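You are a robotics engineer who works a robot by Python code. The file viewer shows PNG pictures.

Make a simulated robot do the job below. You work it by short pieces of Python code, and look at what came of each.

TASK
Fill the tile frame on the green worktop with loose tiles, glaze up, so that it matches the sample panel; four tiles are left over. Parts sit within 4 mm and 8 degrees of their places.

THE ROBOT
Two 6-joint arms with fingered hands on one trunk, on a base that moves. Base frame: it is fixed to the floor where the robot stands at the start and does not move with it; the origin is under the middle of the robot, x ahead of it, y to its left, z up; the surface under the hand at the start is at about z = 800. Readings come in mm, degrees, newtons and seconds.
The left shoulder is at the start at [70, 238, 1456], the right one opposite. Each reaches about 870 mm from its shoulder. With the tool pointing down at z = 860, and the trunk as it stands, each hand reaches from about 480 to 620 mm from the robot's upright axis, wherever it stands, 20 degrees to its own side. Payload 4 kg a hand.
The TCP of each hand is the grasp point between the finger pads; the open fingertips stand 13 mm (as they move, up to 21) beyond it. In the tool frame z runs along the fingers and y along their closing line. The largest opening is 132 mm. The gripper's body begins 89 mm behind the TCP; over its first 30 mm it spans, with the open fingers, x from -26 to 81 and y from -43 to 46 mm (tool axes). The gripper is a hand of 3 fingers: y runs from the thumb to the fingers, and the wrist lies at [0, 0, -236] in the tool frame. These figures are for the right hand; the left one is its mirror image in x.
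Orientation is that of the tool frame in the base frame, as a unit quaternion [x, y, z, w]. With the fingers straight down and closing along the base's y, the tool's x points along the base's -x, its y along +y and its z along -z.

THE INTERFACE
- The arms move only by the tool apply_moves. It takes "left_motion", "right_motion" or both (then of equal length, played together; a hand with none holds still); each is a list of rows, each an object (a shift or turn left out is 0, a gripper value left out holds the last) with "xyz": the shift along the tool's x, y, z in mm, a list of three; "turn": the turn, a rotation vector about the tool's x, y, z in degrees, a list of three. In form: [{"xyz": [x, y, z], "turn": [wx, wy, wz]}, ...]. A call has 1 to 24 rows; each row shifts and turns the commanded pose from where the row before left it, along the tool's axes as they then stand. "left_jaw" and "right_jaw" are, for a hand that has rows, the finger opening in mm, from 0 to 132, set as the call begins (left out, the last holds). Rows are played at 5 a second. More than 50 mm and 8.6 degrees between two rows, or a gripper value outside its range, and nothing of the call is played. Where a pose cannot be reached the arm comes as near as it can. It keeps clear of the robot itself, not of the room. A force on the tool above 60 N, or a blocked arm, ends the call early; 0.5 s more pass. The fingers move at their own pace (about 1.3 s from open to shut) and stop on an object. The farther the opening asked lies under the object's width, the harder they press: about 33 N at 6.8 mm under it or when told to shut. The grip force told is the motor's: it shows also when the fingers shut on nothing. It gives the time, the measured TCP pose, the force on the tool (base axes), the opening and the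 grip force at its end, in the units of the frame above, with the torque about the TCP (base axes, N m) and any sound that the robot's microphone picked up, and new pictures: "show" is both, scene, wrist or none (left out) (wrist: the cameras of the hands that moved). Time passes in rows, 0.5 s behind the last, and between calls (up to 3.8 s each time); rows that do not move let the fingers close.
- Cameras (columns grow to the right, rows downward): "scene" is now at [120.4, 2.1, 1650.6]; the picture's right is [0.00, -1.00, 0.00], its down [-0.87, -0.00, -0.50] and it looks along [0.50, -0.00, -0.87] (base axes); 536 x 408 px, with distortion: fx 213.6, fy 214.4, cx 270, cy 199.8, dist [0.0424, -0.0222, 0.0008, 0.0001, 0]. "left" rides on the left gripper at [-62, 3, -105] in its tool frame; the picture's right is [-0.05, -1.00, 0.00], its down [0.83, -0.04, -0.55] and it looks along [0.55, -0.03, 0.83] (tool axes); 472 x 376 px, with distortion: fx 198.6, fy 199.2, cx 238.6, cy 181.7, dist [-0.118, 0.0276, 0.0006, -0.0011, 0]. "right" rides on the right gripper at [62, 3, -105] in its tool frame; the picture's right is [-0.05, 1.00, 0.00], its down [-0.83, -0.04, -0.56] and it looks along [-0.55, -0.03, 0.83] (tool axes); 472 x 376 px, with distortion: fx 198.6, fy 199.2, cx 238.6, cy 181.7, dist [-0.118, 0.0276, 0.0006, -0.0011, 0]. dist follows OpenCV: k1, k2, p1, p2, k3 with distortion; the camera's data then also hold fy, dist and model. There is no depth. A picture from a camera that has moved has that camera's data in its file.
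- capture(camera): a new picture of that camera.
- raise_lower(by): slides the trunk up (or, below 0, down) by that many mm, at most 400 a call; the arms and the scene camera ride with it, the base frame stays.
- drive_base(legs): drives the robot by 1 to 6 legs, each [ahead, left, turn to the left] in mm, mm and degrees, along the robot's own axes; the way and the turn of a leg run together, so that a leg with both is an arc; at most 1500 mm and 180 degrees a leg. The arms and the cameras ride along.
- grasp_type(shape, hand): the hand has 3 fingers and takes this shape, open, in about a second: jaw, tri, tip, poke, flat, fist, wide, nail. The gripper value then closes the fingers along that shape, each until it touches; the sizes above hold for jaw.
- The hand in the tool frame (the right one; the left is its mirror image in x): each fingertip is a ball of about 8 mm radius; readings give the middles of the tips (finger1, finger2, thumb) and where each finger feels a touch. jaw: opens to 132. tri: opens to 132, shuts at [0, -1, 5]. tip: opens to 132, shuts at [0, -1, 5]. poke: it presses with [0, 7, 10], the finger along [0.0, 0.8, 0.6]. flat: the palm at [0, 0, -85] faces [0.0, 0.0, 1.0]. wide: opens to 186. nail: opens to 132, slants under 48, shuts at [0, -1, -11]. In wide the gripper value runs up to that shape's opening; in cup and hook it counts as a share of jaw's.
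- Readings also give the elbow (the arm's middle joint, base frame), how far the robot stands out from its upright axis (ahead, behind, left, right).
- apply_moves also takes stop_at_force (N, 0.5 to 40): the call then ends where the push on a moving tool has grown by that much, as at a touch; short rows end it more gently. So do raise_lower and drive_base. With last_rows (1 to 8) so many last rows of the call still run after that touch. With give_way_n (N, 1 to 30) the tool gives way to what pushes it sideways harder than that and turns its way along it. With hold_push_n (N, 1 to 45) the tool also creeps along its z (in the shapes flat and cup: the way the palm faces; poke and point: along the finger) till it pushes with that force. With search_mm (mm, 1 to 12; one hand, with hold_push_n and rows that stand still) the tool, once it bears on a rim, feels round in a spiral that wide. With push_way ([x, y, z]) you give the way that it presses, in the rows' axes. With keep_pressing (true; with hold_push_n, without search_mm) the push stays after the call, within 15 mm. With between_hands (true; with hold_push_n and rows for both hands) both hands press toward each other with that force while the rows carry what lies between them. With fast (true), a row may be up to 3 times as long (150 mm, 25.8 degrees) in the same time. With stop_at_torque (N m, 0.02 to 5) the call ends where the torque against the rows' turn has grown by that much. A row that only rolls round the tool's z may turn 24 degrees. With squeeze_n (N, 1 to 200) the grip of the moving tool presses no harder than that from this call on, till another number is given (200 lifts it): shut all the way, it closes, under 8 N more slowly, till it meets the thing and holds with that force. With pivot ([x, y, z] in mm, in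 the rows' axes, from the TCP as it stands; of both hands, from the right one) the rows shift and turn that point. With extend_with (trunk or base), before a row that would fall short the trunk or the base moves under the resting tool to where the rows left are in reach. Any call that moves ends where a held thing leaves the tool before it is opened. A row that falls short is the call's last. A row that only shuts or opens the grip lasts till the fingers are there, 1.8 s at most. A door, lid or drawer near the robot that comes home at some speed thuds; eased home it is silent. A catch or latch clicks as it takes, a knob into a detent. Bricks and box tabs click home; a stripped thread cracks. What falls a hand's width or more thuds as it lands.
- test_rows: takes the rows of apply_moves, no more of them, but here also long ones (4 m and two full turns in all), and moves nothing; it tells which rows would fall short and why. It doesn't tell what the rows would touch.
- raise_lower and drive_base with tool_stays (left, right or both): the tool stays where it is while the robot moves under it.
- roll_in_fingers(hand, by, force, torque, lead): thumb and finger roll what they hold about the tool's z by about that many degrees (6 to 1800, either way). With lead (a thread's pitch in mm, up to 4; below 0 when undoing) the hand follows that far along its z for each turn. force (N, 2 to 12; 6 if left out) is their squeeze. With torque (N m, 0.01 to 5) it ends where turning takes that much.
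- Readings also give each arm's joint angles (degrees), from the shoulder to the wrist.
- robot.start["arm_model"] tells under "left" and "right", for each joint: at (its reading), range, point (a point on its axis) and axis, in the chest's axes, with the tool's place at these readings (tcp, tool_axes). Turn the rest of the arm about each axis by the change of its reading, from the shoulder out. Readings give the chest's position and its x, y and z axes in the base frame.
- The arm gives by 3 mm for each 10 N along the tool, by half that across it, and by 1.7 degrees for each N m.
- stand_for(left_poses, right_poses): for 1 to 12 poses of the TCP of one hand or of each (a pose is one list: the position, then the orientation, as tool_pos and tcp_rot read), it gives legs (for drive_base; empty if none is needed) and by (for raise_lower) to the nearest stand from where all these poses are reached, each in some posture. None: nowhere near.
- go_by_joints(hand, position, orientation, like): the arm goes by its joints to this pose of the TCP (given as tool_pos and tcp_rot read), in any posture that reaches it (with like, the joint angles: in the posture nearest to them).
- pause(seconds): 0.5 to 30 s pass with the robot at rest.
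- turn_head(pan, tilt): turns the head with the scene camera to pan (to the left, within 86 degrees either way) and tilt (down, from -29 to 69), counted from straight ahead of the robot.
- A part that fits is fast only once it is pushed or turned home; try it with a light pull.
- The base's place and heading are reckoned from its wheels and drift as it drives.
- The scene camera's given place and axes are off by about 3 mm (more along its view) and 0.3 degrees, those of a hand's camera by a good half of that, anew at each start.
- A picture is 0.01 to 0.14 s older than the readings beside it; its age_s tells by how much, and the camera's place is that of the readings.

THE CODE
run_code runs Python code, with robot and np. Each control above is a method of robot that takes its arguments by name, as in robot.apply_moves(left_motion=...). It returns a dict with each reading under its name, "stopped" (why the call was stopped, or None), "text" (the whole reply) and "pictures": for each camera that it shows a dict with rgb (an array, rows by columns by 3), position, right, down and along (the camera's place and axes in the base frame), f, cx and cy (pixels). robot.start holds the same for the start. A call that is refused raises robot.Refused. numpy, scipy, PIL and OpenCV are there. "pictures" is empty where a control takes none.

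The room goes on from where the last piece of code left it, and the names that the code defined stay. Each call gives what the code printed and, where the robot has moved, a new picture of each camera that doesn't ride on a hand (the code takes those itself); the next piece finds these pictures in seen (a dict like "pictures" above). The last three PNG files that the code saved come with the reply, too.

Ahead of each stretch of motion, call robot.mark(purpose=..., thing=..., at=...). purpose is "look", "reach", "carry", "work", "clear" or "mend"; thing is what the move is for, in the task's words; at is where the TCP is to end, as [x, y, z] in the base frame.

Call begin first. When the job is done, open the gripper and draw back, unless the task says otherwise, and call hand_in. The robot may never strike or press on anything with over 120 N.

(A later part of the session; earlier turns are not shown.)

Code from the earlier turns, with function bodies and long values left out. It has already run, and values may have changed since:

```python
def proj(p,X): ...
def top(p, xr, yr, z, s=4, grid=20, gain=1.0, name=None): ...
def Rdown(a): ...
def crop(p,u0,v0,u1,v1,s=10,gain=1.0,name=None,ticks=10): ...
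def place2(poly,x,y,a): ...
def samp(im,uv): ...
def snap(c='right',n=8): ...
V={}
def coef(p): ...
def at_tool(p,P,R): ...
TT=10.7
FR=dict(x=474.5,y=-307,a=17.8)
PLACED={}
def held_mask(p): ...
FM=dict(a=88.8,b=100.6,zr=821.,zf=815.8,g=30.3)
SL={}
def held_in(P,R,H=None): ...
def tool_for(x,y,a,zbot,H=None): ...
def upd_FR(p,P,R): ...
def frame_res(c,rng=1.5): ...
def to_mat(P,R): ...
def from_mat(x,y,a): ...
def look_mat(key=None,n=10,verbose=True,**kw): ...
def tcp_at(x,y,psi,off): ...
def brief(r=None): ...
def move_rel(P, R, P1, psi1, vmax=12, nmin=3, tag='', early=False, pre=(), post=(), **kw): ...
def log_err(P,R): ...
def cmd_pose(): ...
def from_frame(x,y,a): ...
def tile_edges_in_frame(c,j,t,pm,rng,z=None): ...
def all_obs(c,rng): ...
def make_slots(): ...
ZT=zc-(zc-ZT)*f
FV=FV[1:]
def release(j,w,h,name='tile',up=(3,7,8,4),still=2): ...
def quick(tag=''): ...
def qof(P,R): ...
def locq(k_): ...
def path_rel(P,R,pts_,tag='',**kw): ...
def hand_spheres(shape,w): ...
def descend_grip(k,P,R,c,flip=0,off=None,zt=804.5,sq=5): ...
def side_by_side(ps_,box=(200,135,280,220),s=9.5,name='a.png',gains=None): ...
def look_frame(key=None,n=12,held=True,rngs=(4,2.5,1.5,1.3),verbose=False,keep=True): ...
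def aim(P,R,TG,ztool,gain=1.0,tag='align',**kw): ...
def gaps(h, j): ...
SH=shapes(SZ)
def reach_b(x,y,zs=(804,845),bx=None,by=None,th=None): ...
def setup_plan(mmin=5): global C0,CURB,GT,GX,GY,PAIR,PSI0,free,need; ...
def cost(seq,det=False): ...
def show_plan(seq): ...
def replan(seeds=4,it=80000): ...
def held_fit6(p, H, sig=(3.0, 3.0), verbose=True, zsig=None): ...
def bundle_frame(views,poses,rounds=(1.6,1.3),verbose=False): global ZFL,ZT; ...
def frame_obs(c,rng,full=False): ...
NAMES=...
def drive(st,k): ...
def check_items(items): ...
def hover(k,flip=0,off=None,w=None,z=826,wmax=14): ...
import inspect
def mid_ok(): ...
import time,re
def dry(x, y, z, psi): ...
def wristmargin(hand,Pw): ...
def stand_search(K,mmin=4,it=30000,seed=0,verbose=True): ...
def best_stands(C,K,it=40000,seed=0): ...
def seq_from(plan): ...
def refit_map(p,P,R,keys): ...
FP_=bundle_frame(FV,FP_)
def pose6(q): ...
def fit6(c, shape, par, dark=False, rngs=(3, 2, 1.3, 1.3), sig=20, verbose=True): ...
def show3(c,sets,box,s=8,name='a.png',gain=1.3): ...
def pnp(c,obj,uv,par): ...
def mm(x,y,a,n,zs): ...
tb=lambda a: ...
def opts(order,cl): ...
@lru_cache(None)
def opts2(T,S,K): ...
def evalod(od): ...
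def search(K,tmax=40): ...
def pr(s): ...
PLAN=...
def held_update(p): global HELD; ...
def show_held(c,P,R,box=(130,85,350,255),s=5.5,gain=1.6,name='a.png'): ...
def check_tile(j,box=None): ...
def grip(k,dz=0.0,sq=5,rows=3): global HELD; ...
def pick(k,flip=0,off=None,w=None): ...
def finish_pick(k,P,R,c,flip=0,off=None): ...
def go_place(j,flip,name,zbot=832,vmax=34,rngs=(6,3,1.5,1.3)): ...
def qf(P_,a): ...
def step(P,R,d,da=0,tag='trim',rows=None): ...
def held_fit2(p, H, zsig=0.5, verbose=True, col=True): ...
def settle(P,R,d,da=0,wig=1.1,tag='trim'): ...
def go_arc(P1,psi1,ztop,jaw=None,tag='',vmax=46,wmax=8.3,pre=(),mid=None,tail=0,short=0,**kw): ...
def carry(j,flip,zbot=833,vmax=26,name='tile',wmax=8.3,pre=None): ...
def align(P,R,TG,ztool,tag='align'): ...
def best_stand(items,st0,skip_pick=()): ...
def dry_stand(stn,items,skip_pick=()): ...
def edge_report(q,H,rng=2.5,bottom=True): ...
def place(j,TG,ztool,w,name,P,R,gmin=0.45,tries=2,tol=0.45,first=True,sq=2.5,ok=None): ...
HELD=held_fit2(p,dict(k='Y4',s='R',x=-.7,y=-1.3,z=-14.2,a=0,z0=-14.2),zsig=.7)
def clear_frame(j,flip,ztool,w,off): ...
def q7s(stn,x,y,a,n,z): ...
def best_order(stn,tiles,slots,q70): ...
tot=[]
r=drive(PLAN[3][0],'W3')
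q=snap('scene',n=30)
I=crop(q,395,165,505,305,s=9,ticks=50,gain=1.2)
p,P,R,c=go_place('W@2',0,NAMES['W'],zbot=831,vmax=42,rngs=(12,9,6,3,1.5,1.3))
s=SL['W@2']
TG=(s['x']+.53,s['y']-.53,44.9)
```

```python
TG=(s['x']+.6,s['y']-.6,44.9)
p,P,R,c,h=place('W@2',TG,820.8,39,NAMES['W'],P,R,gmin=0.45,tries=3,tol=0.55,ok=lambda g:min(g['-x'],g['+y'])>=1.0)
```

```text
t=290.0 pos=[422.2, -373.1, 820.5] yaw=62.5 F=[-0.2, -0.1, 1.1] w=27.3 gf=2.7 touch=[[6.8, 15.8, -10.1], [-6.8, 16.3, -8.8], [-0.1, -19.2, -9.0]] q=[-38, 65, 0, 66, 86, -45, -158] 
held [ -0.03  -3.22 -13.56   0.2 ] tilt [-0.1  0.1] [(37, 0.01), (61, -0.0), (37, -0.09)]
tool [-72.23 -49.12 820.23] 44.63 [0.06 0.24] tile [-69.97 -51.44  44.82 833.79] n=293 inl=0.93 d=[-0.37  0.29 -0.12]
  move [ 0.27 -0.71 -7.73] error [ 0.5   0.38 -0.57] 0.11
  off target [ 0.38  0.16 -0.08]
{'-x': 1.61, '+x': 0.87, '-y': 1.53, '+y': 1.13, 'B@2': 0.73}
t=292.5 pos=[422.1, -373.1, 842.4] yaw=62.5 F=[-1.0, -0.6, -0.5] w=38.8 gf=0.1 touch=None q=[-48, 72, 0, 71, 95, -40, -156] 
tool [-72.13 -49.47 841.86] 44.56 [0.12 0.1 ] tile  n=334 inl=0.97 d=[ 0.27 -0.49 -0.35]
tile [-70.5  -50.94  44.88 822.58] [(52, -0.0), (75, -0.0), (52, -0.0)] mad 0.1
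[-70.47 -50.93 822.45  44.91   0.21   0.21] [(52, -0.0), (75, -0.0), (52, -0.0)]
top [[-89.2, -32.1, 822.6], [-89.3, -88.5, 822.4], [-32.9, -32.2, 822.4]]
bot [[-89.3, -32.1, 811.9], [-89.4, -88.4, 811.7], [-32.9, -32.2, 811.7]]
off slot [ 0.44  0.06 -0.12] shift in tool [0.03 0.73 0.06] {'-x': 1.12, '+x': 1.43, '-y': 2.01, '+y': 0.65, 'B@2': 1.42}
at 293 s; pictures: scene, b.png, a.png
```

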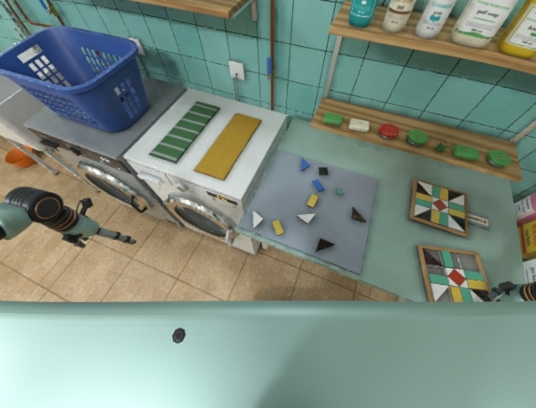

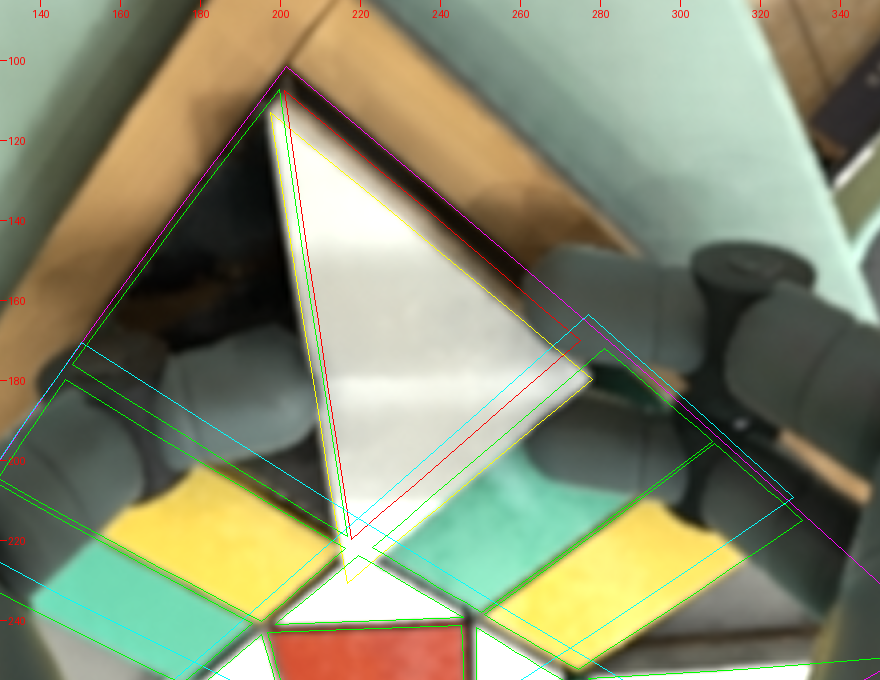

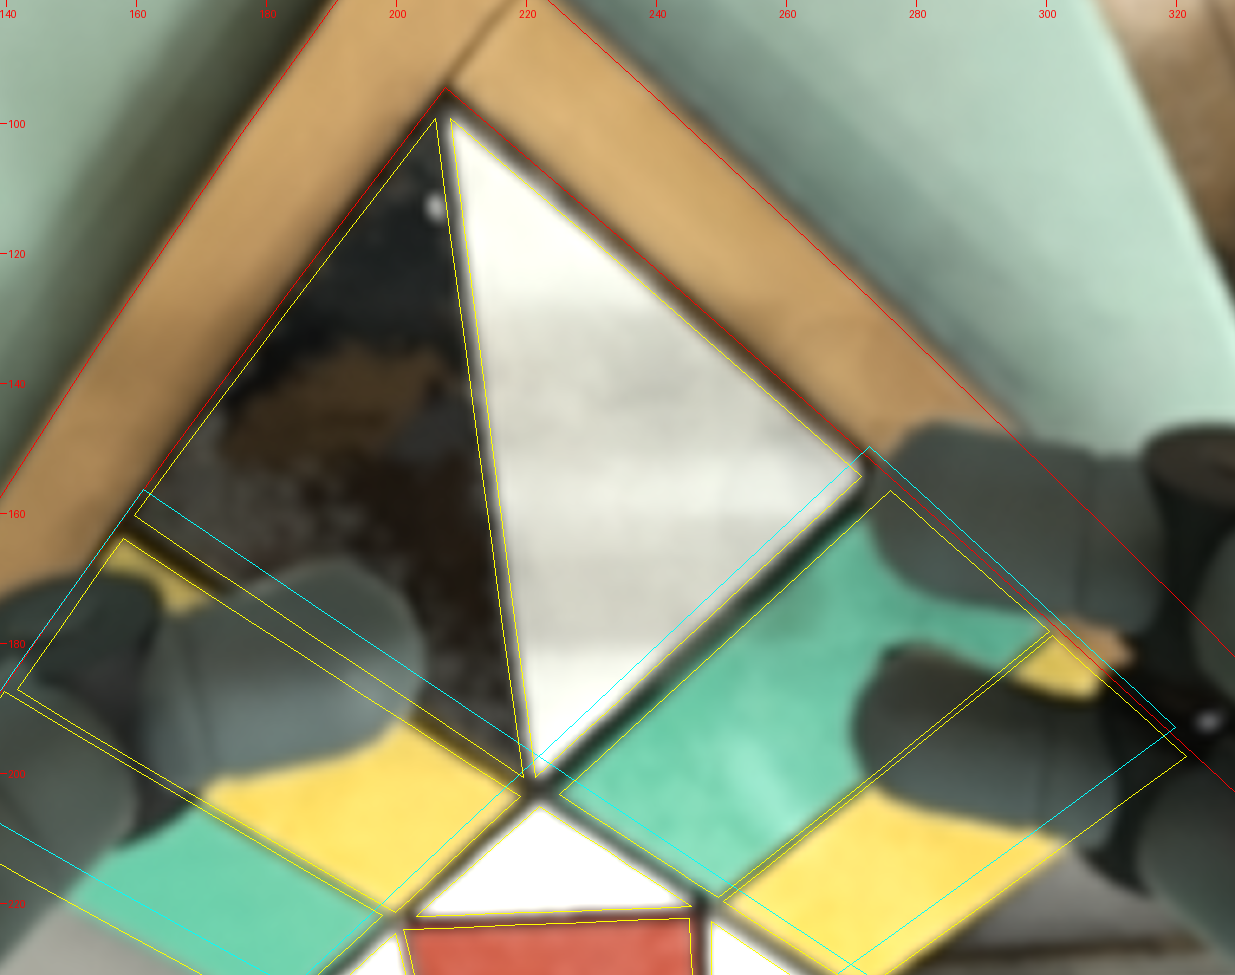

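```python
p,P,R,c=pick('B2',0)
```

```text
clearance (97.3, 'xg')
rows 13 turn -6 bow 0 margins [22. 26. 99. 58. 73. 27. 17.] 9.3
t=296.1 pos=[559.8, 60.2, 825.8] yaw=57.1 F=[0.3, 0.2, -0.2] w=38.2 gf=0.1 touch=None q=[16, 13, 0, 69, 13, -86, -126] 
loc {'n': 164, 'mad': 0.10626263572437072, 'inl': 0.8597560975609756, 'd': array([ 1.  , -0.42,  0.94, -0.13, -0.04,  0.26])}
tool [558.95  62.61 825.92] 56.83 [ 0.04 -0.22]
tile [559.61  59.54  56.17 818.88] [None, (22, 0.0), (49, -0.0)] mad 0.1
t=297.4 pos=[557.3, 57.5, 806.0] yaw=56.6 F=[-1.5, 0.1, 4.1] w=38.4 gf=0.1 touch=[[11.1, 21.6, -3.1], [-13.1, 22.9, -3.4], None] q=[17, 13, 0, 65, 12, -82, -126] 
tool [556.66  60.88 805.52] 56.33 [ 0.02 -0.17]
  move [ -1.84  -1.4  -21.17] error [-0.45 -0.33  0.76] 0.17
tile in tool [ -0.46  -3.3  -13.36]
t=298.5 pos=[556.0, 59.1, 803.4] yaw=56.6 F=[-0.5, -0.3, 2.7] w=29.1 gf=4.9 touch=[[9.9, 16.6, -5.8], [-9.4, 16.6, -6.7], [0.9, -17.6, -11.4]] q=[17, 13, 0, 65, 12, -82, -126] 
tool [558.04  61.12 803.96] 56.65 [-0.1  -0.09]
by mat [  0.24  -3.46 -14.93]
held [ -0.18  -3.59 -14.46   0.04] tilt [-0.6 -0.1] [(28, 0.05), (38, 0.04), (38, -0.0)]
at 298 s; pictures: scene, b.png, a.png
```

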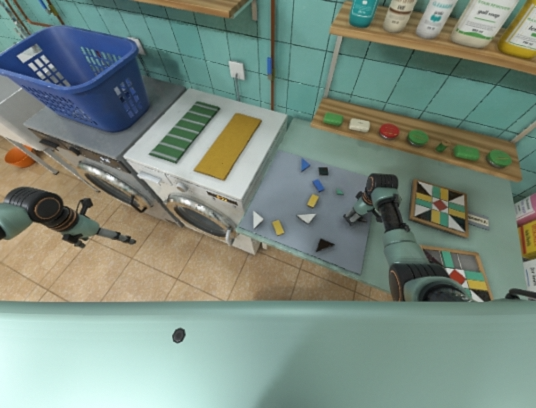

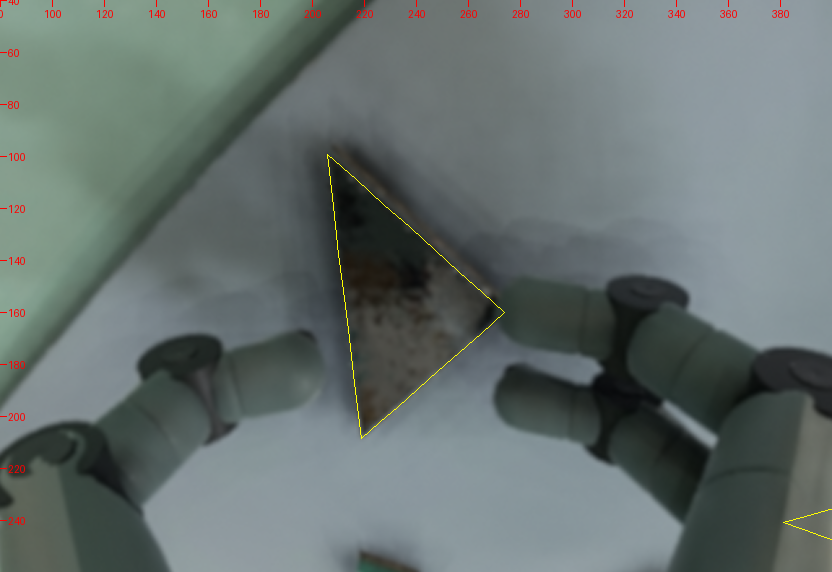

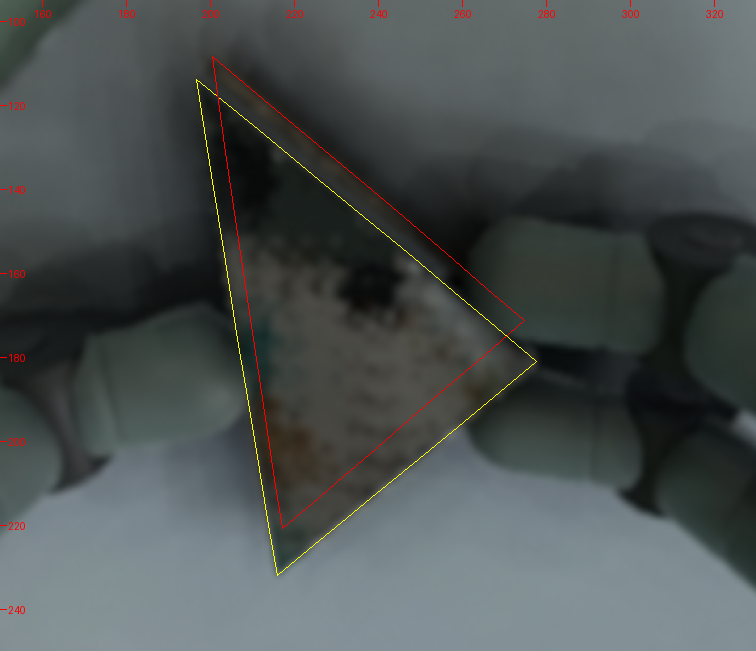

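```python
def go_place(j,flip,name,zbot=831,vmax=40,rngs=(6,3,1.5,1.3),wmax=12):
    r=carry(j,flip,zbot=zbot,vmax=vmax,wmax=wmax,name=name); assert not r['stopped'],r['stopped']
    p,P,R,c=look_frame(j+'h',rngs=rngs); h=held_in(P,R); print(gaps(h,j)); return p,P,R,c
p,P,R,c=go_place('B@1',0,NAMES['B'],wmax=17)
s=SL['B@1']; TG=(s['x']+.55,s['y']+.55,134.95); print(gaps(TG,'B@1'))
show_held(c,P,R,box=(110,40,370,260),s=4.5,gain=1.4)
```

```text
rows 22 turn -263 bow 0 margins [19. 27. 99. 52. 94. 28. 34.] 16.9
t=304.1 pos=[389.4, -280.0, 826.7] yaw=154.1 F=[0.3, 0.5, -0.3] w=27.7 gf=5.1 touch=[[6.7, 15.7, -7.4], [-7.6, 16.2, -8.1], [0.7, -17.2, -12.1]] q=[-51, 71, 0, 89, 72, -39, 140] 
held [  0.05  -3.72 -13.96   0.17] tilt [-1.1 -0. ] [(38, 0.09), (40, 0.11)]
tool [-72.79  49.63 826.99] 136.04 [0.01 0.04] tile [-70.17  52.27 136.21 840.95] n=174 inl=0.83 d=[1.17 1.6  0.78]
{'-x': 0.74, '+x': 0.75, '-y': 1.63, '+y': 1.05, 'W@1': -0.75}
{'-x': 1.28, '+x': 1.38, '-y': 1.27, '+y': 1.35, 'W@1': 0.8}
at 304 s; pictures: scene, a.png
```

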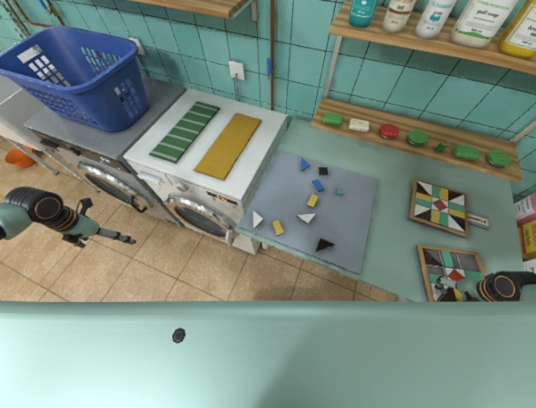

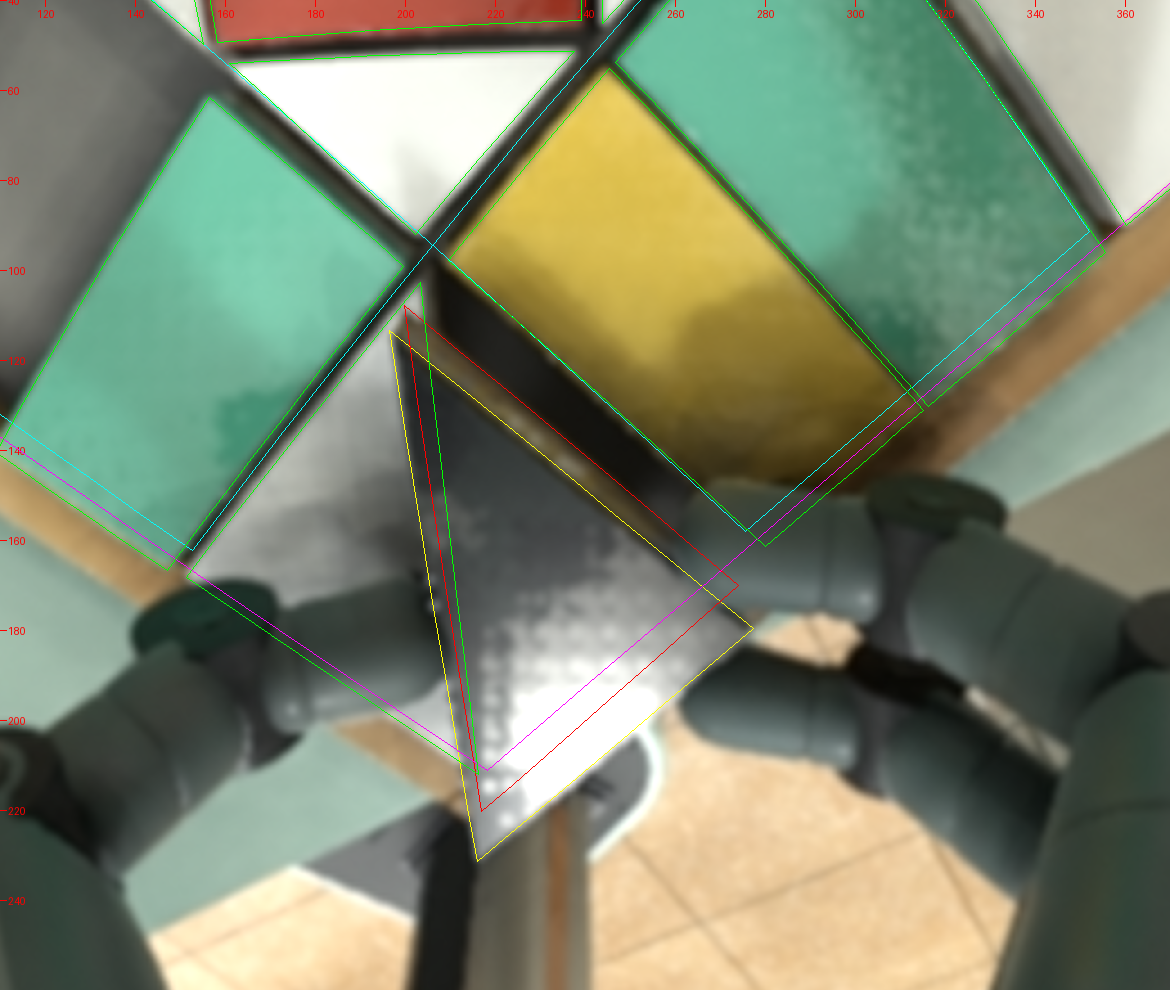

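```python
H2=held_fit2(p,HELD,col=False)
import copy; PL0=copy.deepcopy(PLACED); FM0=dict(FM); ZT0=ZT
t0=time.time(); FP_=bundle_frame(FV,FP_); print(time.time()-t0)
p,P,R,c=look_frame('B@1h',keep=False,rngs=(2.5,1.5,1.3))
```

```text
held [  0.02  -3.57 -14.06   0.2 ] tilt [-0.1  0.1] [(30, 0.11), (55, 0.1), (38, -0.0)]
{'a': 90.59, 'b': 102.98, 'zr': 819.22, 'zf': 814.85, 'g': 30.47, 'rho': 1.74, 'e': -0.2} ZT 822.73
{'G@1': (-0.7, 0.6, -0.1), 'Y@2': (-0.5, -0.0, 0.4), 's@1': (0.2, 0.3, -1.0), 's@0': (0.1, 0.1, 0.0), 's@3': (0.4, -0.5, -0.3), 's@2': (-0.6, -0.2, -0.3), 'G@2': (-0.6, 0.4, 0.3), 'W@1': (0.2, -0.1, -0.2), 'G@3': (-0.0, -0.2, 0.0), 'Y@3': (0.2, 0.5, 0.4), 'G@0': (0.5, -0.2, 0.0), 'W@2': (0.8, 0.2, -0.2)}
15.52950668334961
held [  0.04  -3.71 -13.96   0.18] tilt [-1. -0.] [(38, 0.1), (40, 0.1)]
tool [-72.76  49.66 826.99] 136.03 [-0.01  0.13] tile [-70.15  52.28 136.21 840.95] n=175 inl=0.92 d=[0.02 0.03 0.78]
at 304 s; pictures: none, as the robot has not moved
```

```python
def held_update(p):
    global HELD
    if HELD['k'][0]=='B':
        A_=held_fit2(p,HELD); B_=held_fit2(p,HELD,col=False); HELD=dict(A_,**{k:(A_[k]+B_[k])/2 for k in ('x','y','z','a','xt','yt','tx','ty')})
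    else: HELD=held_fit2(p,HELD)
HELD=H2
p,P,R,c,h=place('B@1',TG,821.0,39,NAMES['B'],P,R,gmin=0.42,tries=3,tol=0.55,ok=lambda g:min(g['-x'],g['-y'])>=0.95)
```

```text
t=305.0 pos=[390.8, -279.8, 819.6] yaw=153.2 F=[0.0, 0.0, -0.6] w=27.7 gf=2.4 touch=[[7.5, 16.4, -7.3], [-6.7, 15.5, -8.4], [0.2, -18.0, -11.7]] q=[-48, 68, 0, 88, 71, -41, 139] 
held [  0.07  -3.91 -14.16  -0.06] tilt [-1.  -0.2] [(37, 0.1), (50, 0.09), (13, 0.14)]
held [  0.05  -3.91 -14.08  -0.09] tilt [-0.7 -0.1] [(28, 0.09), (57, 0.01), (36, -0.0)]
tool [-72.67  48.65 820.56] 135.19 [-0.16  0.28] tile [-69.83  51.31 135.11 834.68] n=170 inl=0.91 d=[-0.93 -0.7   0.82]
  move [-0.18 -0.61 -5.99] error [ 0.27 -0.4  -0.44] 0.44
  off target [ 0.56 -0.24  0.16]
{'-x': 1.85, '+x': 0.78, '-y': 1.05, '+y': 1.7, 'W@1': 0.56}
t=305.7 pos=[390.3, -279.5, 819.9] yaw=153.0 F=[-0.4, -0.3, -0.4] w=27.7 gf=2.8 touch=[[6.4, 16.0, -6.7], [-7.0, 16.4, -7.8], [-0.4, -18.1, -12.0]] q=[-48, 68, 0, 88, 70, -41, 140] 
held [  0.05  -3.9  -14.13  -0.09] tilt [-0.8 -0.1] [(37, 0.09), (49, 0.1), (14, 0.04)]
held [  0.03  -3.91 -14.09  -0.12] tilt [-0.4 -0. ] [(27, 0.1), (57, 0.1), (35, 0.01)]
tool [-72.96  49.29 820.73] 134.78 [-0.15  0.24] tile [-70.12  51.95 134.68 834.84] n=170 inl=0.89 d=[-0.31 -0.22  0.67]
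  move [-0.42  0.13  0.  ] error [0.13 0.51 0.17] -0.24
  off target [ 0.16  0.45 -0.27]
{'-x': 1.53, '+x': 1.21, '-y': 1.52, '+y': 0.92, 'W@1': 0.42}
t=308.2 pos=[389.8, -280.5, 843.4] yaw=153.0 F=[0.5, 0.7, 0.5] w=38.4 gf=0.0 touch=None q=[-62, 83, 0, 92, 79, -29, 147] 
tool [-72.86  48.09 843.11] 134.83 [-0.25  0.22] tile  n=206 inl=0.94 d=[ 1.12 -0.13  0.7 ]
tile [-68.18  50.95 134.58 822.73] [(23, -0.01), (75, -0.01), (16, -0.18)] mad 0.1
[-55.76  32.44 846.19 135.7   10.64   2.26] [(60, 0.0), (25, 0.0)]
top [[-74.4, 13.7, 843.4], [-18.1, 14.6, 841.3], [-74.8, 69.1, 853.8]]
bot [[-74.8, 15.7, 832.9], [-18.5, 16.5, 830.8], [-75.3, 71.0, 843.3]]
off slot [ 2.83 -0.03 -0.42] shift in tool [ 2.08 -0.67 -0.1 ] {'-x': 3.44, '+x': -0.7, '-y': 0.45, '+y': 1.89, 'W@1': -0.31}
at 308 s; pictures: scene, b.png, a.png
```

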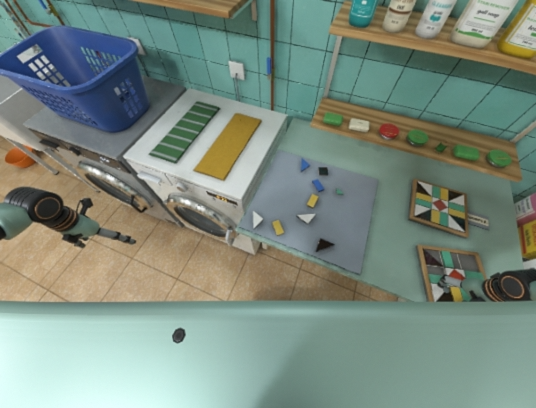

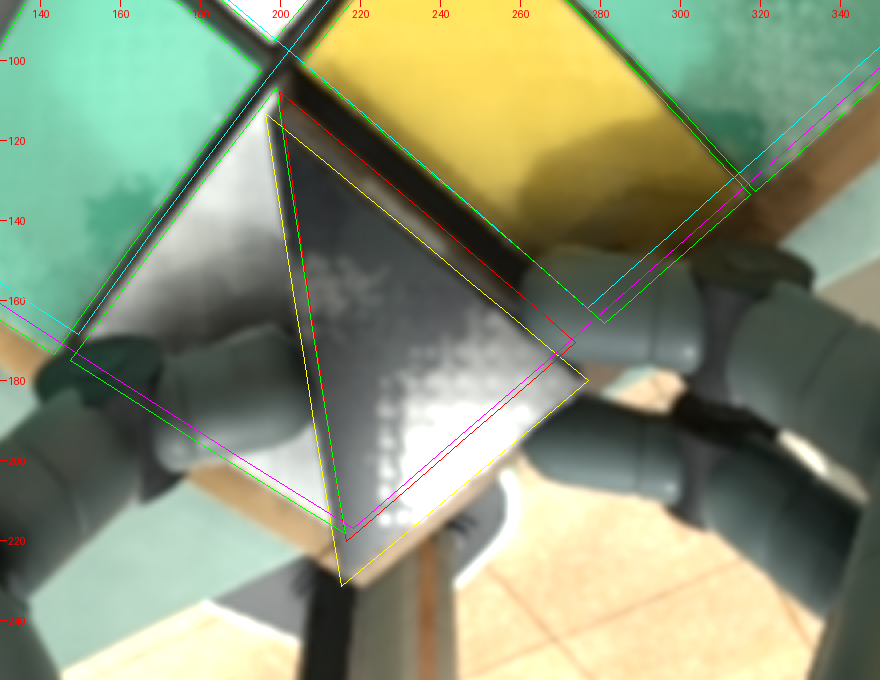

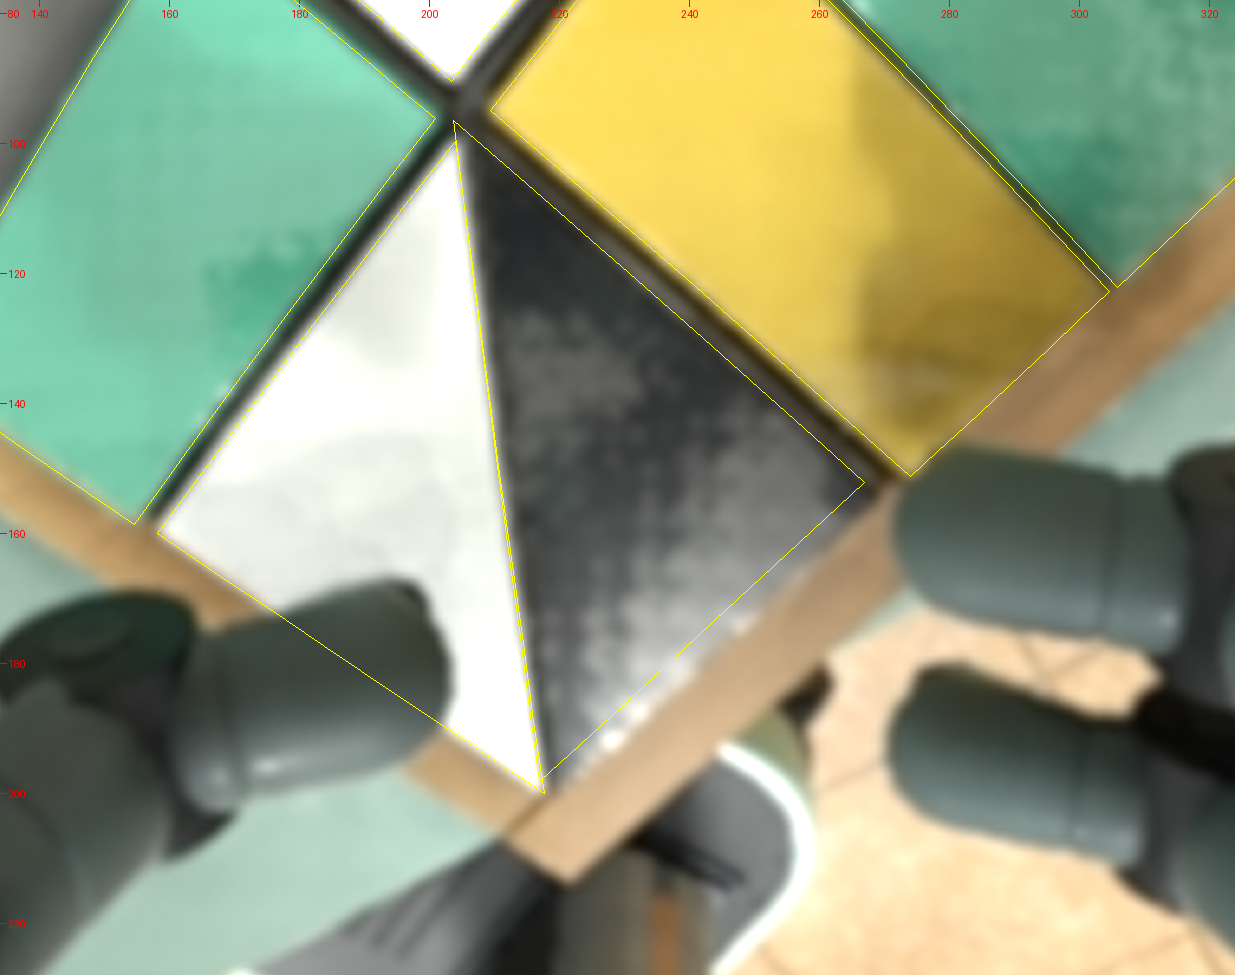

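```python
q=snap(n=40); c=at_tool(q,P,R)
def profile(c,A,B,z,ss=np.arange(-4,4.1,.5),fr=(.15,.45)):
    A=np.array(A,float);B=np.array(B,float); n_=np.array([(B-A)[1],-(B-A)[0]]); n_/=np.linalg.norm(n_)
    pr_=np.mean([samp(coef(c),proj(c,np.c_[A+(B-A)*f+ss[:,None]*n_,np.full(len(ss),z)])) for f in np.linspace(*fr,12)],0); return (255*(np.clip(pr_,0,None)/255)**(1/2.2)).round().astype(int).T
pl=place2(SH['T'],SL['B@1']['x'],SL['B@1']['y'],135); print(pl.round(1))
print(np.arange(-4,4.1,.5))
for nm,A,B in (('far leg',pl[0],pl[1]),('near leg',pl[2],pl[0])):
    for fr in ((.1,.4),(.6,.9)): print(nm,fr); print(profile(c,A,B,ZT,fr=fr)[[0,2]])
crop(c,190,85,290,215,s=9,ticks=10,gain=1.9).save('b.png')
show3(c,[(np.c_[pl,np.full(3,ZT)],'red')],(190,85,290,215),s=9,gain=1.9)
```

```text
[[-89.8  32.2]
 [-33.4  32.2]
 [-89.8  88.5]]
[-4.  -3.5 -3.  -2.5 -2.  -1.5 -1.  -0.5  0.   0.5  1.   1.5  2.   2.5  3.   3.5  4. ]
far leg (0.1, 0.4)
[[ 61  60  58  57  56  54  49  45  45  49  48  42  36  43  70 103 128]
 [ 60  58  57  56  55  52  46  40  39  40  38  29  18  17  33  52  65]]
far leg (0.6, 0.9)
[[ 31  31  31  31  31  31  31  34  43  53  56  51  45  59  98 139 163]
 [ 33  33  33  33  33  32  30  31  38  46  46  36  22  22  44  67  76]]
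near leg (0.1, 0.4)
[[122 125 128 133 140 148 155 159 158 152 145 141 140 141 141 142 143]
 [121 124 128 132 137 143 146 145 137 125 112 103  98  97  97  97  97]]
near leg (0.6, 0.9)
[[ 98  99 100 101 102 103 106 110 116 119 121 121 120 119 119 119 119]
 [ 95  97  98  98  98  98  98  98  97  94  89  84  81  79  77  77  77]]
at 308 s; pictures: b.png, a.png
```

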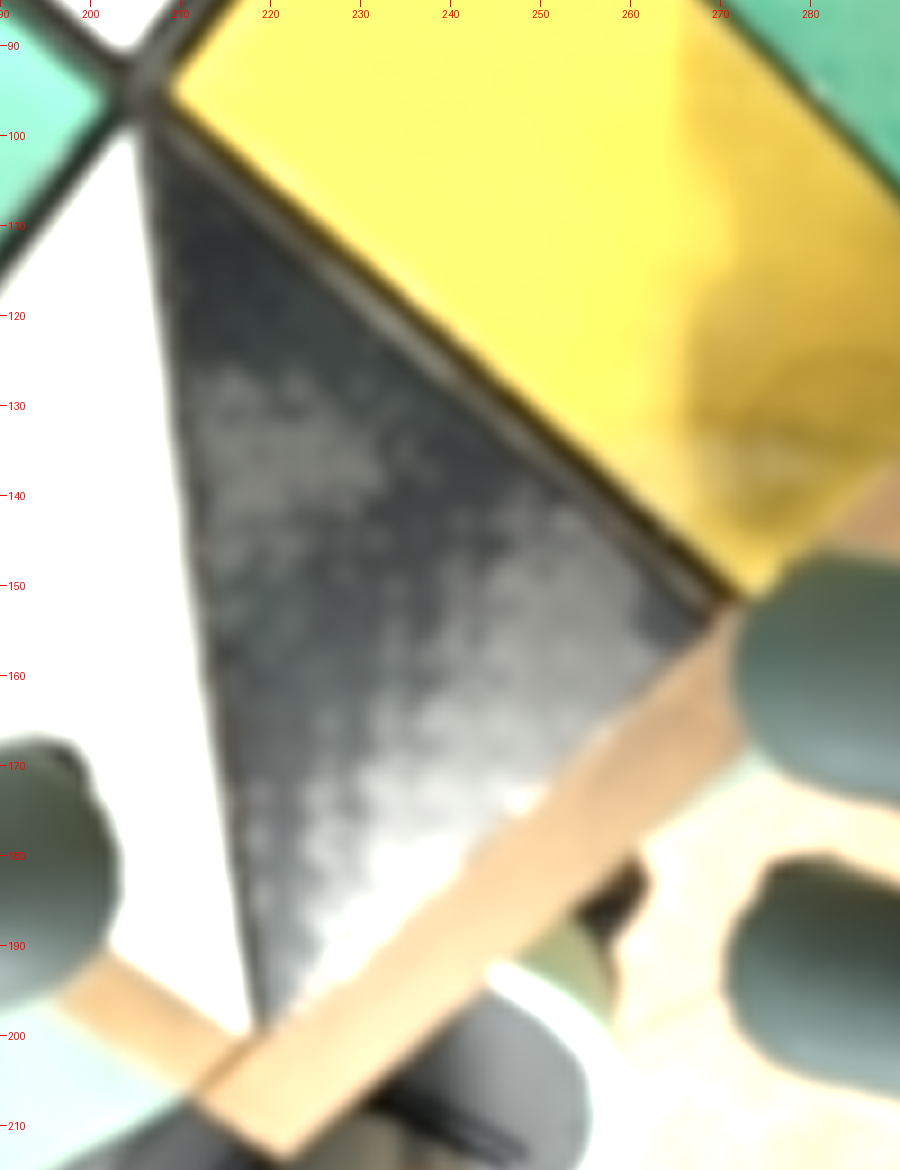

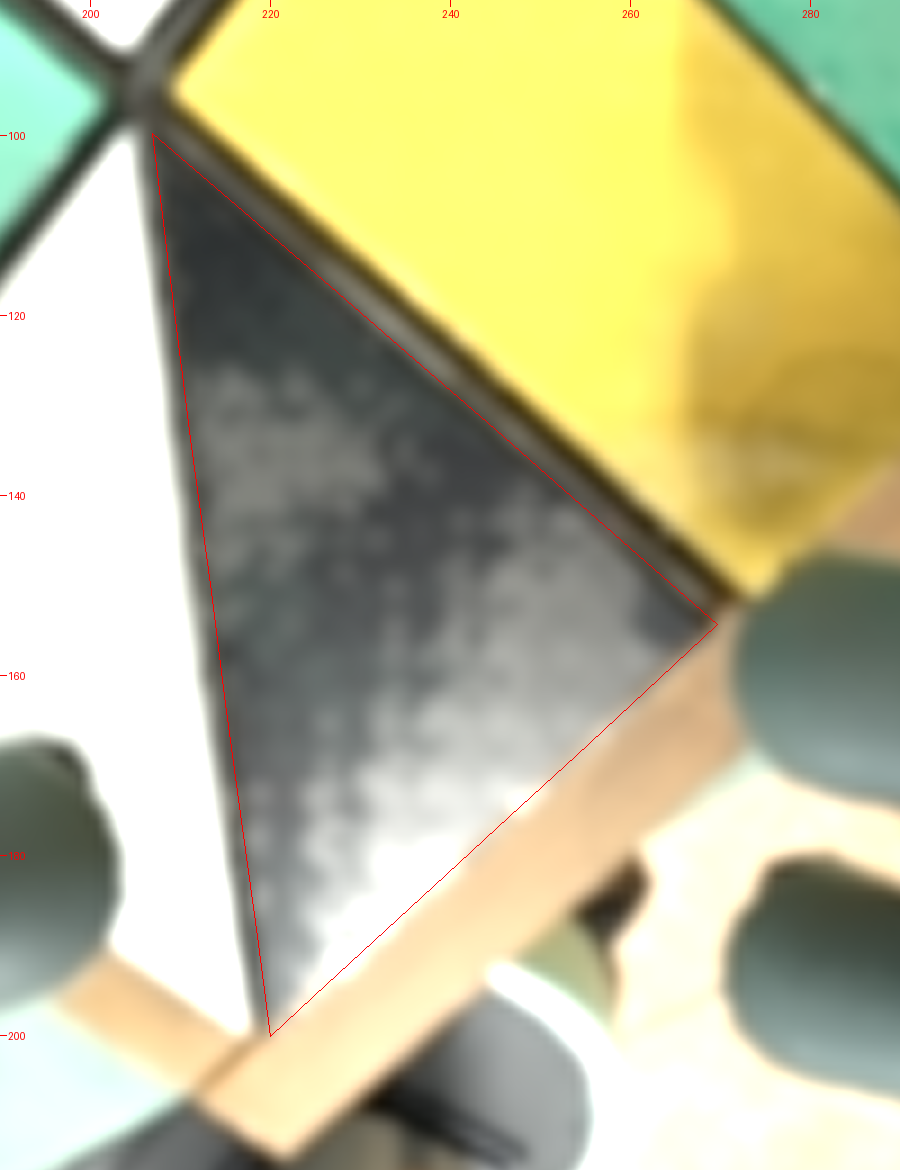

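```python
PLACED['B@1'].update(x=-71.2,y=51.2,a=134.3); V['B1chk']=(q,P,R)
p,P,R,c=pick('Y2',180)
```

```text
clearance (28.1, 'W2')
rows 14 turn 24 bow 0 margins [10.  7. 99. 41. 88. 23. 24.] 12.7
t=312.1 pos=[548.3, 239.3, 825.6] yaw=176.0 F=[-0.4, -0.1, 0.2] w=36.3 gf=0.0 touch=None q=[31, -6, 0, 48, -6, -80, 124] 
loc {'n': 229, 'mad': 0.11173513131314071, 'inl': 0.7991266375545851, 'd': array([ 0.14,  0.46,  0.48, -0.04, -0.03, -0.25])}
tool [548.67 242.38 825.36] 175.85 [ 0.04 -0.03]
tile [548.17 242.83  -3.65 818.88] [(53, 0.1), (24, 0.05), (53, -0.0), (24, -0.0)] mad 0.1
t=313.4 pos=[546.8, 240.2, 805.1] yaw=176.6 F=[0.4, -0.4, 2.6] w=36.3 gf=0.0 touch=[[11.0, 21.4, -3.0], [-12.0, 21.2, -2.6], [0.1, -27.2, -2.8]] q=[33, -6, 0, 41, -5, -74, 124] 
tool [548.55 242.52 805.39] 176.43 [ 0.15 -0.19]
  move [ -0.53  -0.06 -20.92] error [0.4  0.19 0.96] 0.09
tile in tool [ -0.26  -0.27 -13.49]
t=314.5 pos=[547.5, 238.9, 804.7] yaw=176.6 F=[-1.3, 0.2, 1.8] w=26.8 gf=5.2 touch=[[11.5, 14.9, -9.1], [-12.0, 15.5, -7.6], [0.8, -18.1, -10.4]] q=[33, -6, 0, 41, -5, -74, 124] 
tool [548.5  242.06 804.77] 176.43 [ 0.16 -0.17]
by mat [ -0.49  -1.32 -14.12]
held [ -0.52  -1.31 -14.05  -0.54] tilt [-0.1 -0. ] [(23, -0.0), (24, 0.01), (37, 0.0), (24, 0.0)]
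at 314 s; pictures: scene, b.png, a.png
```

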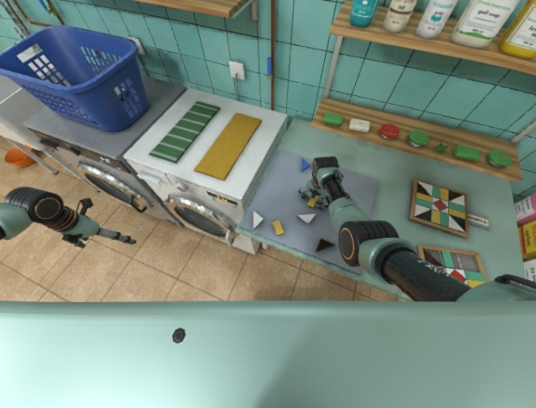

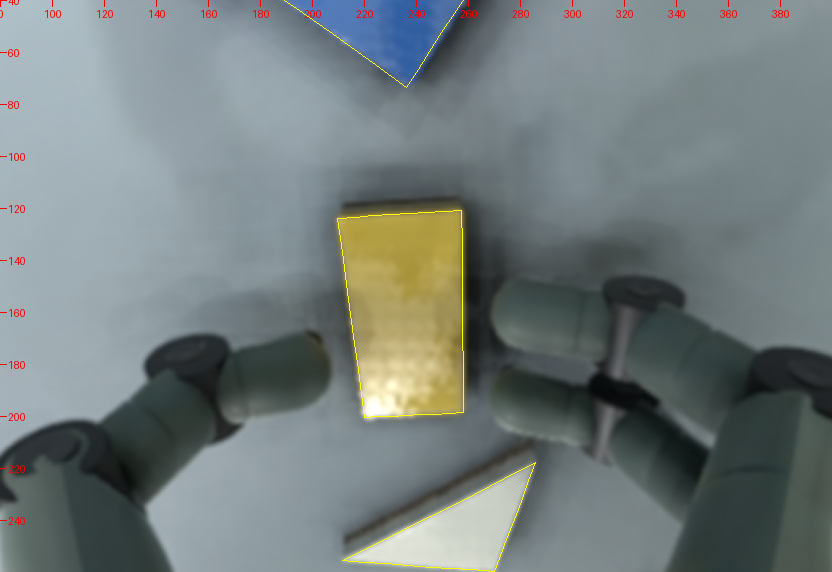

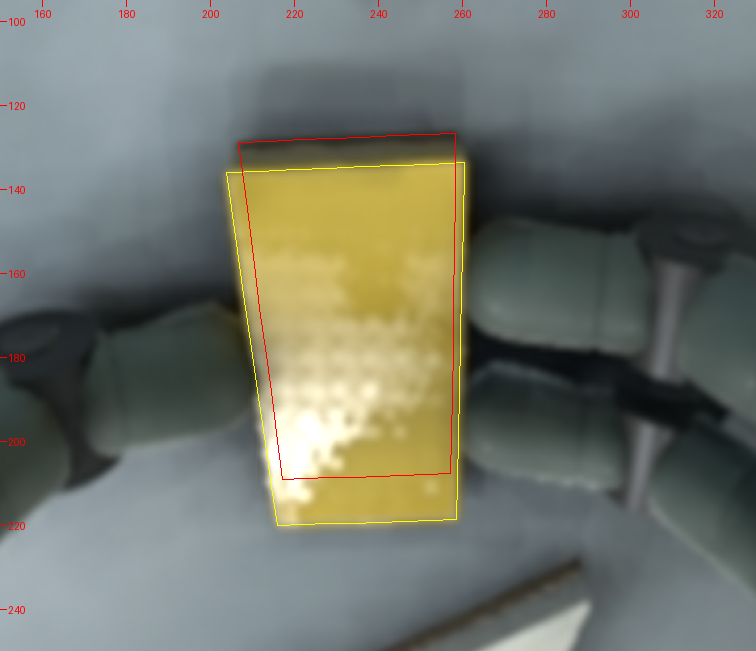

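```python
p,P,R,c=go_place('Y@1',180,NAMES['Y'])
for x in (14.2,14.5): print(gaps((x,61.0,-90),'Y@1'))
show_held(c,P,R,box=(30,90,330,290),s=4.5,gain=1.4)
```

```text
rows 19 turn 112 bow 0 margins [ 45.   7.  99.  40. 105.  26.  48.] 10.4
t=319.5 pos=[469.6, -241.4, 827.6] yaw=-72.5 F=[-0.6, -0.1, -1.2] w=23.5 gf=5.5 touch=[[11.8, 11.9, -11.0], [-11.7, 13.3, -11.1], [-0.5, -15.6, -10.7]] q=[-24, 56, 0, 80, 61, -61, -1] 
held [  0.26  -1.52 -12.92   0.44] tilt [0.2 0.3] [(17, -0.19), (15, -0.06), (38, -0.35), (24, -0.2)]
tool [ 14.65  61.67 827.23] -90.54 [-0.14  0.04] tile [ 13.17  61.93 -90.1  840.15] n=170 inl=0.94 d=[-0.77  1.09 -0.57]
{'+x': 2.29, '-y': 1.71, '+y': -0.17, 'G@1': 0.47}
{'+x': 1.3, '-y': 0.8, '+y': 0.79, 'G@1': 1.48}
{'+x': 1.0, '-y': 0.8, '+y': 0.79, 'G@1': 1.78}
at 319 s; pictures: scene, a.png
```

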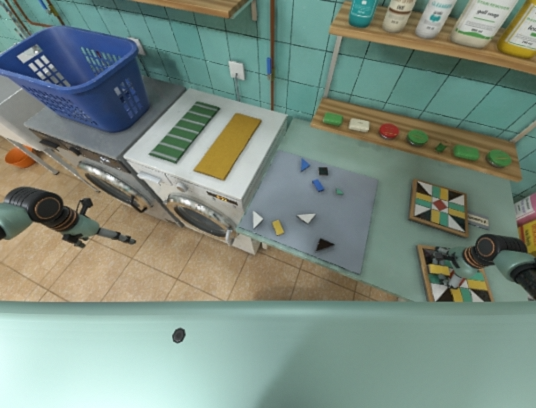

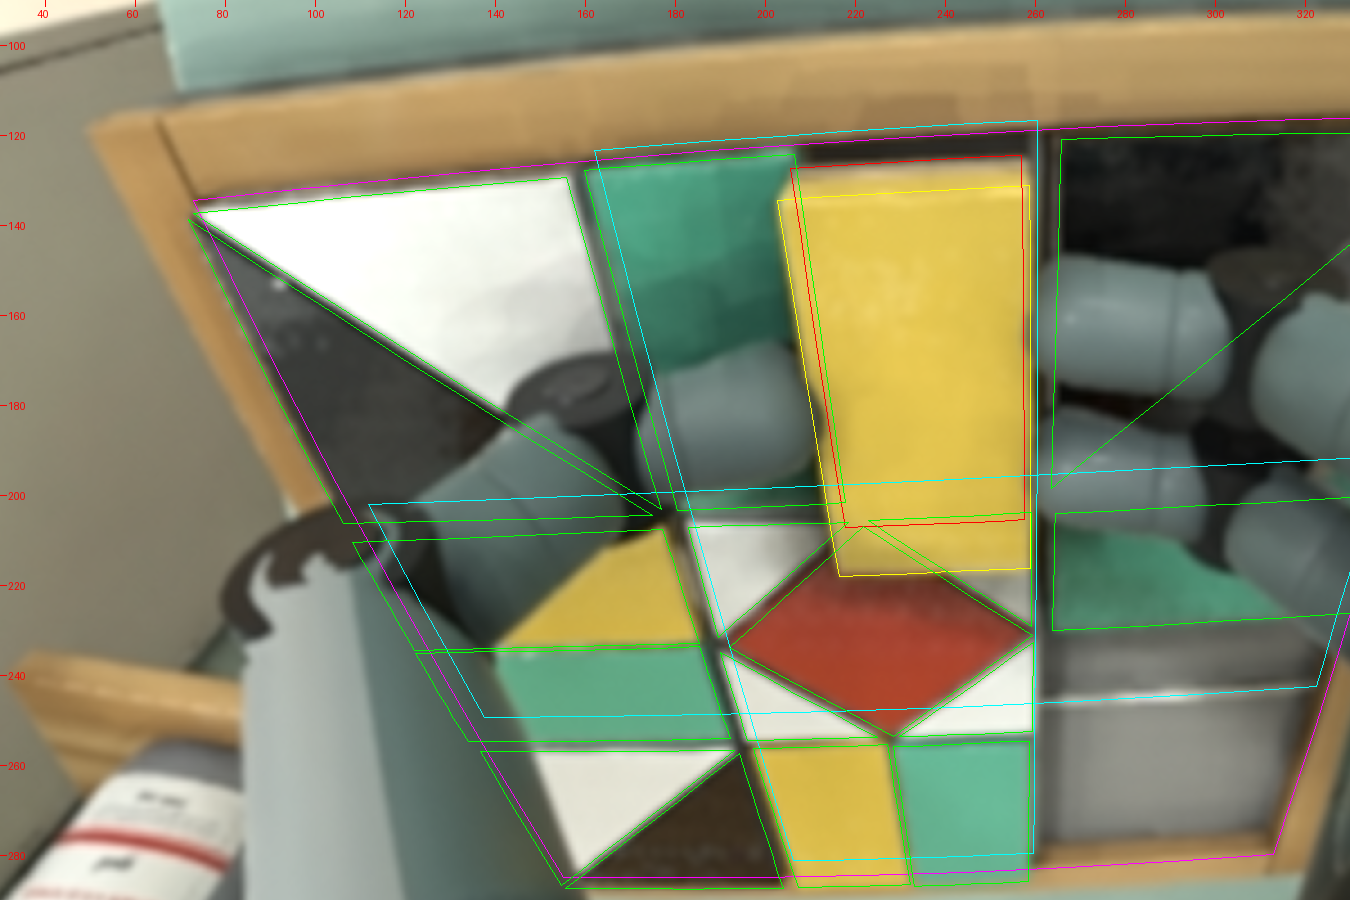

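```python
q=snap(n=30); H=HELD; R0=Rdown(0); c0=at_tool(q,np.zeros(3),R0); v=R0@np.array([H['xt'],H['yt'],H['z']]); pl=place2(SH['R'],v[0],v[1],H['a']); ss=np.arange(-2,5.1,.5); print(ss)
for nm,A,B in (('far',pl[1],pl[2]),('near',pl[3],pl[0])):
    for fr in ((.1,.4),(.6,.9)): print(nm,fr); print(profile(c0,A,B,v[2],ss=ss,fr=fr)[[0,2]])
X=np.r_[(pl[1]+pl[2])/2,v[2]-TT]; D=X-c0['position']; E=c0['position']+D*(v[2]-c0['position'][2])/D[2]; print('bottom edge expected at',(X-E)[0].round(2))
edge_report(q,H); held_fit2(q,H,col=False)
c=at_tool(q,P,R); pl=place2(SH['T'],SL['B@1']['x'],SL['B@1']['y'],135); ss=np.arange(-3,4.1,.5); print(ss)
for fr in ((.1,.3),(.4,.6),(.7,.85)): print(profile(c,pl[2],pl[0],ZT,ss=ss,fr=fr)[0])
```

```text
[-2.  -1.5 -1.  -0.5  0.   0.5  1.   1.5  2.   2.5  3.   3.5  4.   4.5  5. ]
far (0.1, 0.4)
[[161 164 168 168 164 160 156 151 143 128 101  64  37  32  32]
 [ 60  63  68  70  67  65  69  78  85  86  71  45  27  27  27]]
far (0.6, 0.9)
[[162 164 168 169 164 159 156 152 143 132 113  80  46  34  34]
 [ 59  61  67  71  68  66  69  75  81  85  78  58  35  29  29]]
near (0.1, 0.4)
[[131 127 120 110  97  86  80  77  77  78  79  80  82  84  87]
 [ 57  57  54  49  42  35  31  30  30  30  30  30  30  31  32]]
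near (0.6, 0.9)
[[150 149 146 141 133 122 111 103  98  96  94  92  91  90  89]
 [ 64  68  73  77  81  81  81  81  81  82  81  79  77  75  72]]
bottom edge expected at 3.47
   top 0 [-1, -1, -1, -2, -2, -1]
   top 1 []
   top 2 [-1, -1, -2, -2, -3, -3, -8, -2, -2, -2, -3, -3, -1, -3]
   top 3 [-9, -6, -5, -4, -4, 0, 1, 3, 4]
held [  0.28  -1.48 -13.05   0.45] tilt [0.2 0.2] [(18, -0.22), (24, -0.05), (38, -0.25), (24, -0.31)]
[-3.  -2.5 -2.  -1.5 -1.  -0.5  0.   0.5  1.   1.5  2.   2.5  3.   3.5  4. ]
[ 65  65  66  70  80  94 106 112 115 117 119 121 122 124 126]
[ 41  42  43  48  60  76  92 104 111 115 117 118 119 120 121]
[ 46  45  46  50  59  73  88 100 109 113 116 117 118 119 119]
at 319 s; pictures: none, as the robot has not moved
```

```python
PLACED['B@1'].update(x=-70.7,y=51.2,a=134.4)
TG=(14.15,61.0,-90)
p,P,R,c,h=place('Y@1',TG,820.9,35,NAMES['Y'],P,R,gmin=0.45,tries=3,tol=0.75)
```

```text
t=320.5 pos=[471.2, -240.5, 821.3] yaw=-72.3 F=[0.1, -0.2, 0.3] w=23.6 gf=3.1 touch=[[11.1, 11.7, -11.7], [-12.1, 12.5, -10.5], [0.1, -15.7, -12.2]] q=[-23, 55, 0, 79, 60, -61, -2] 
held [  2.05  -1.72 -13.89   0.26] tilt [ 0.1 -1. ] [(18, -0.1), (23, 0.28), (37, -0.91), (24, 0.1)]
tool [ 15.31  61.59 820.95] -90.24 [0.01 0.03] tile [ 13.59  63.65 -89.98 834.84] n=167 inl=0.97 d=[-0.85 -0.33 -0.01]
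  move [ 1.02 -0.94 -6.33] error [-0.36  0.86  0.05] 0.2
  off target [-0.56  2.65  0.02]
{'+x': 1.9, '-y': 3.44, '+y': -1.86, 'G@1': 0.86}
t=321.3 pos=[471.5, -244.2, 820.7] yaw=-72.3 F=[-0.2, 0.3, 0.1] w=23.6 gf=2.3 touch=[[10.5, 12.1, -10.7], [-11.8, 12.5, -10.2], [0.4, -15.5, -12.1]] q=[-22, 55, 0, 78, 60, -61, -3] 
held [  2.1   -1.41 -13.87   0.96] tilt [ 0.2 -1. ] [(17, -0.57), (24, 0.35), (37, -0.21), (24, 0.2)]
tool [ 16.    59.31 820.61] -90.34 [-0.27  0.06] tile [ 14.67  61.4  -89.38 834.49] n=179 inl=0.94 d=[ 0.94  0.34 -0.13]
  move [ 0.44 -2.12  0.  ] error [ 0.25 -0.16 -0.34] -0.08
  off target [ 0.63 -0.13  0.62]
{'+x': 0.52, '-y': 1.05, '+y': 0.24, 'G@1': 1.64}
t=321.9 pos=[471.3, -244.3, 820.8] yaw=-72.8 F=[0.6, -0.1, 0.2] w=23.6 gf=2.9 touch=[[11.0, 12.0, -11.0], [-12.3, 13.2, -10.0], [0.0, -16.0, -12.6]] q=[-22, 55, 0, 78, 60, -62, -2] 
held [  2.12  -1.4  -13.88   0.97] tilt [ 0.2 -1. ] [(18, -0.61), (22, 0.32), (38, -0.18), (24, 0.15)]
tool [ 15.85  59.35 820.77] -90.63 [-0.3   0.02] tile [ 14.55  61.48 -89.67 834.65] n=178 inl=0.94 d=[-0.02  0.29 -0.24]
  move [-0.37 -0.35  0.  ] error [0.23 0.39 0.15] 0.33
  off target [0.29 0.4  0.33]
{'+x': 0.79, '-y': 1.2, '+y': 0.22, 'G@1': 1.66}
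at 322 s; pictures: scene, a.png
```

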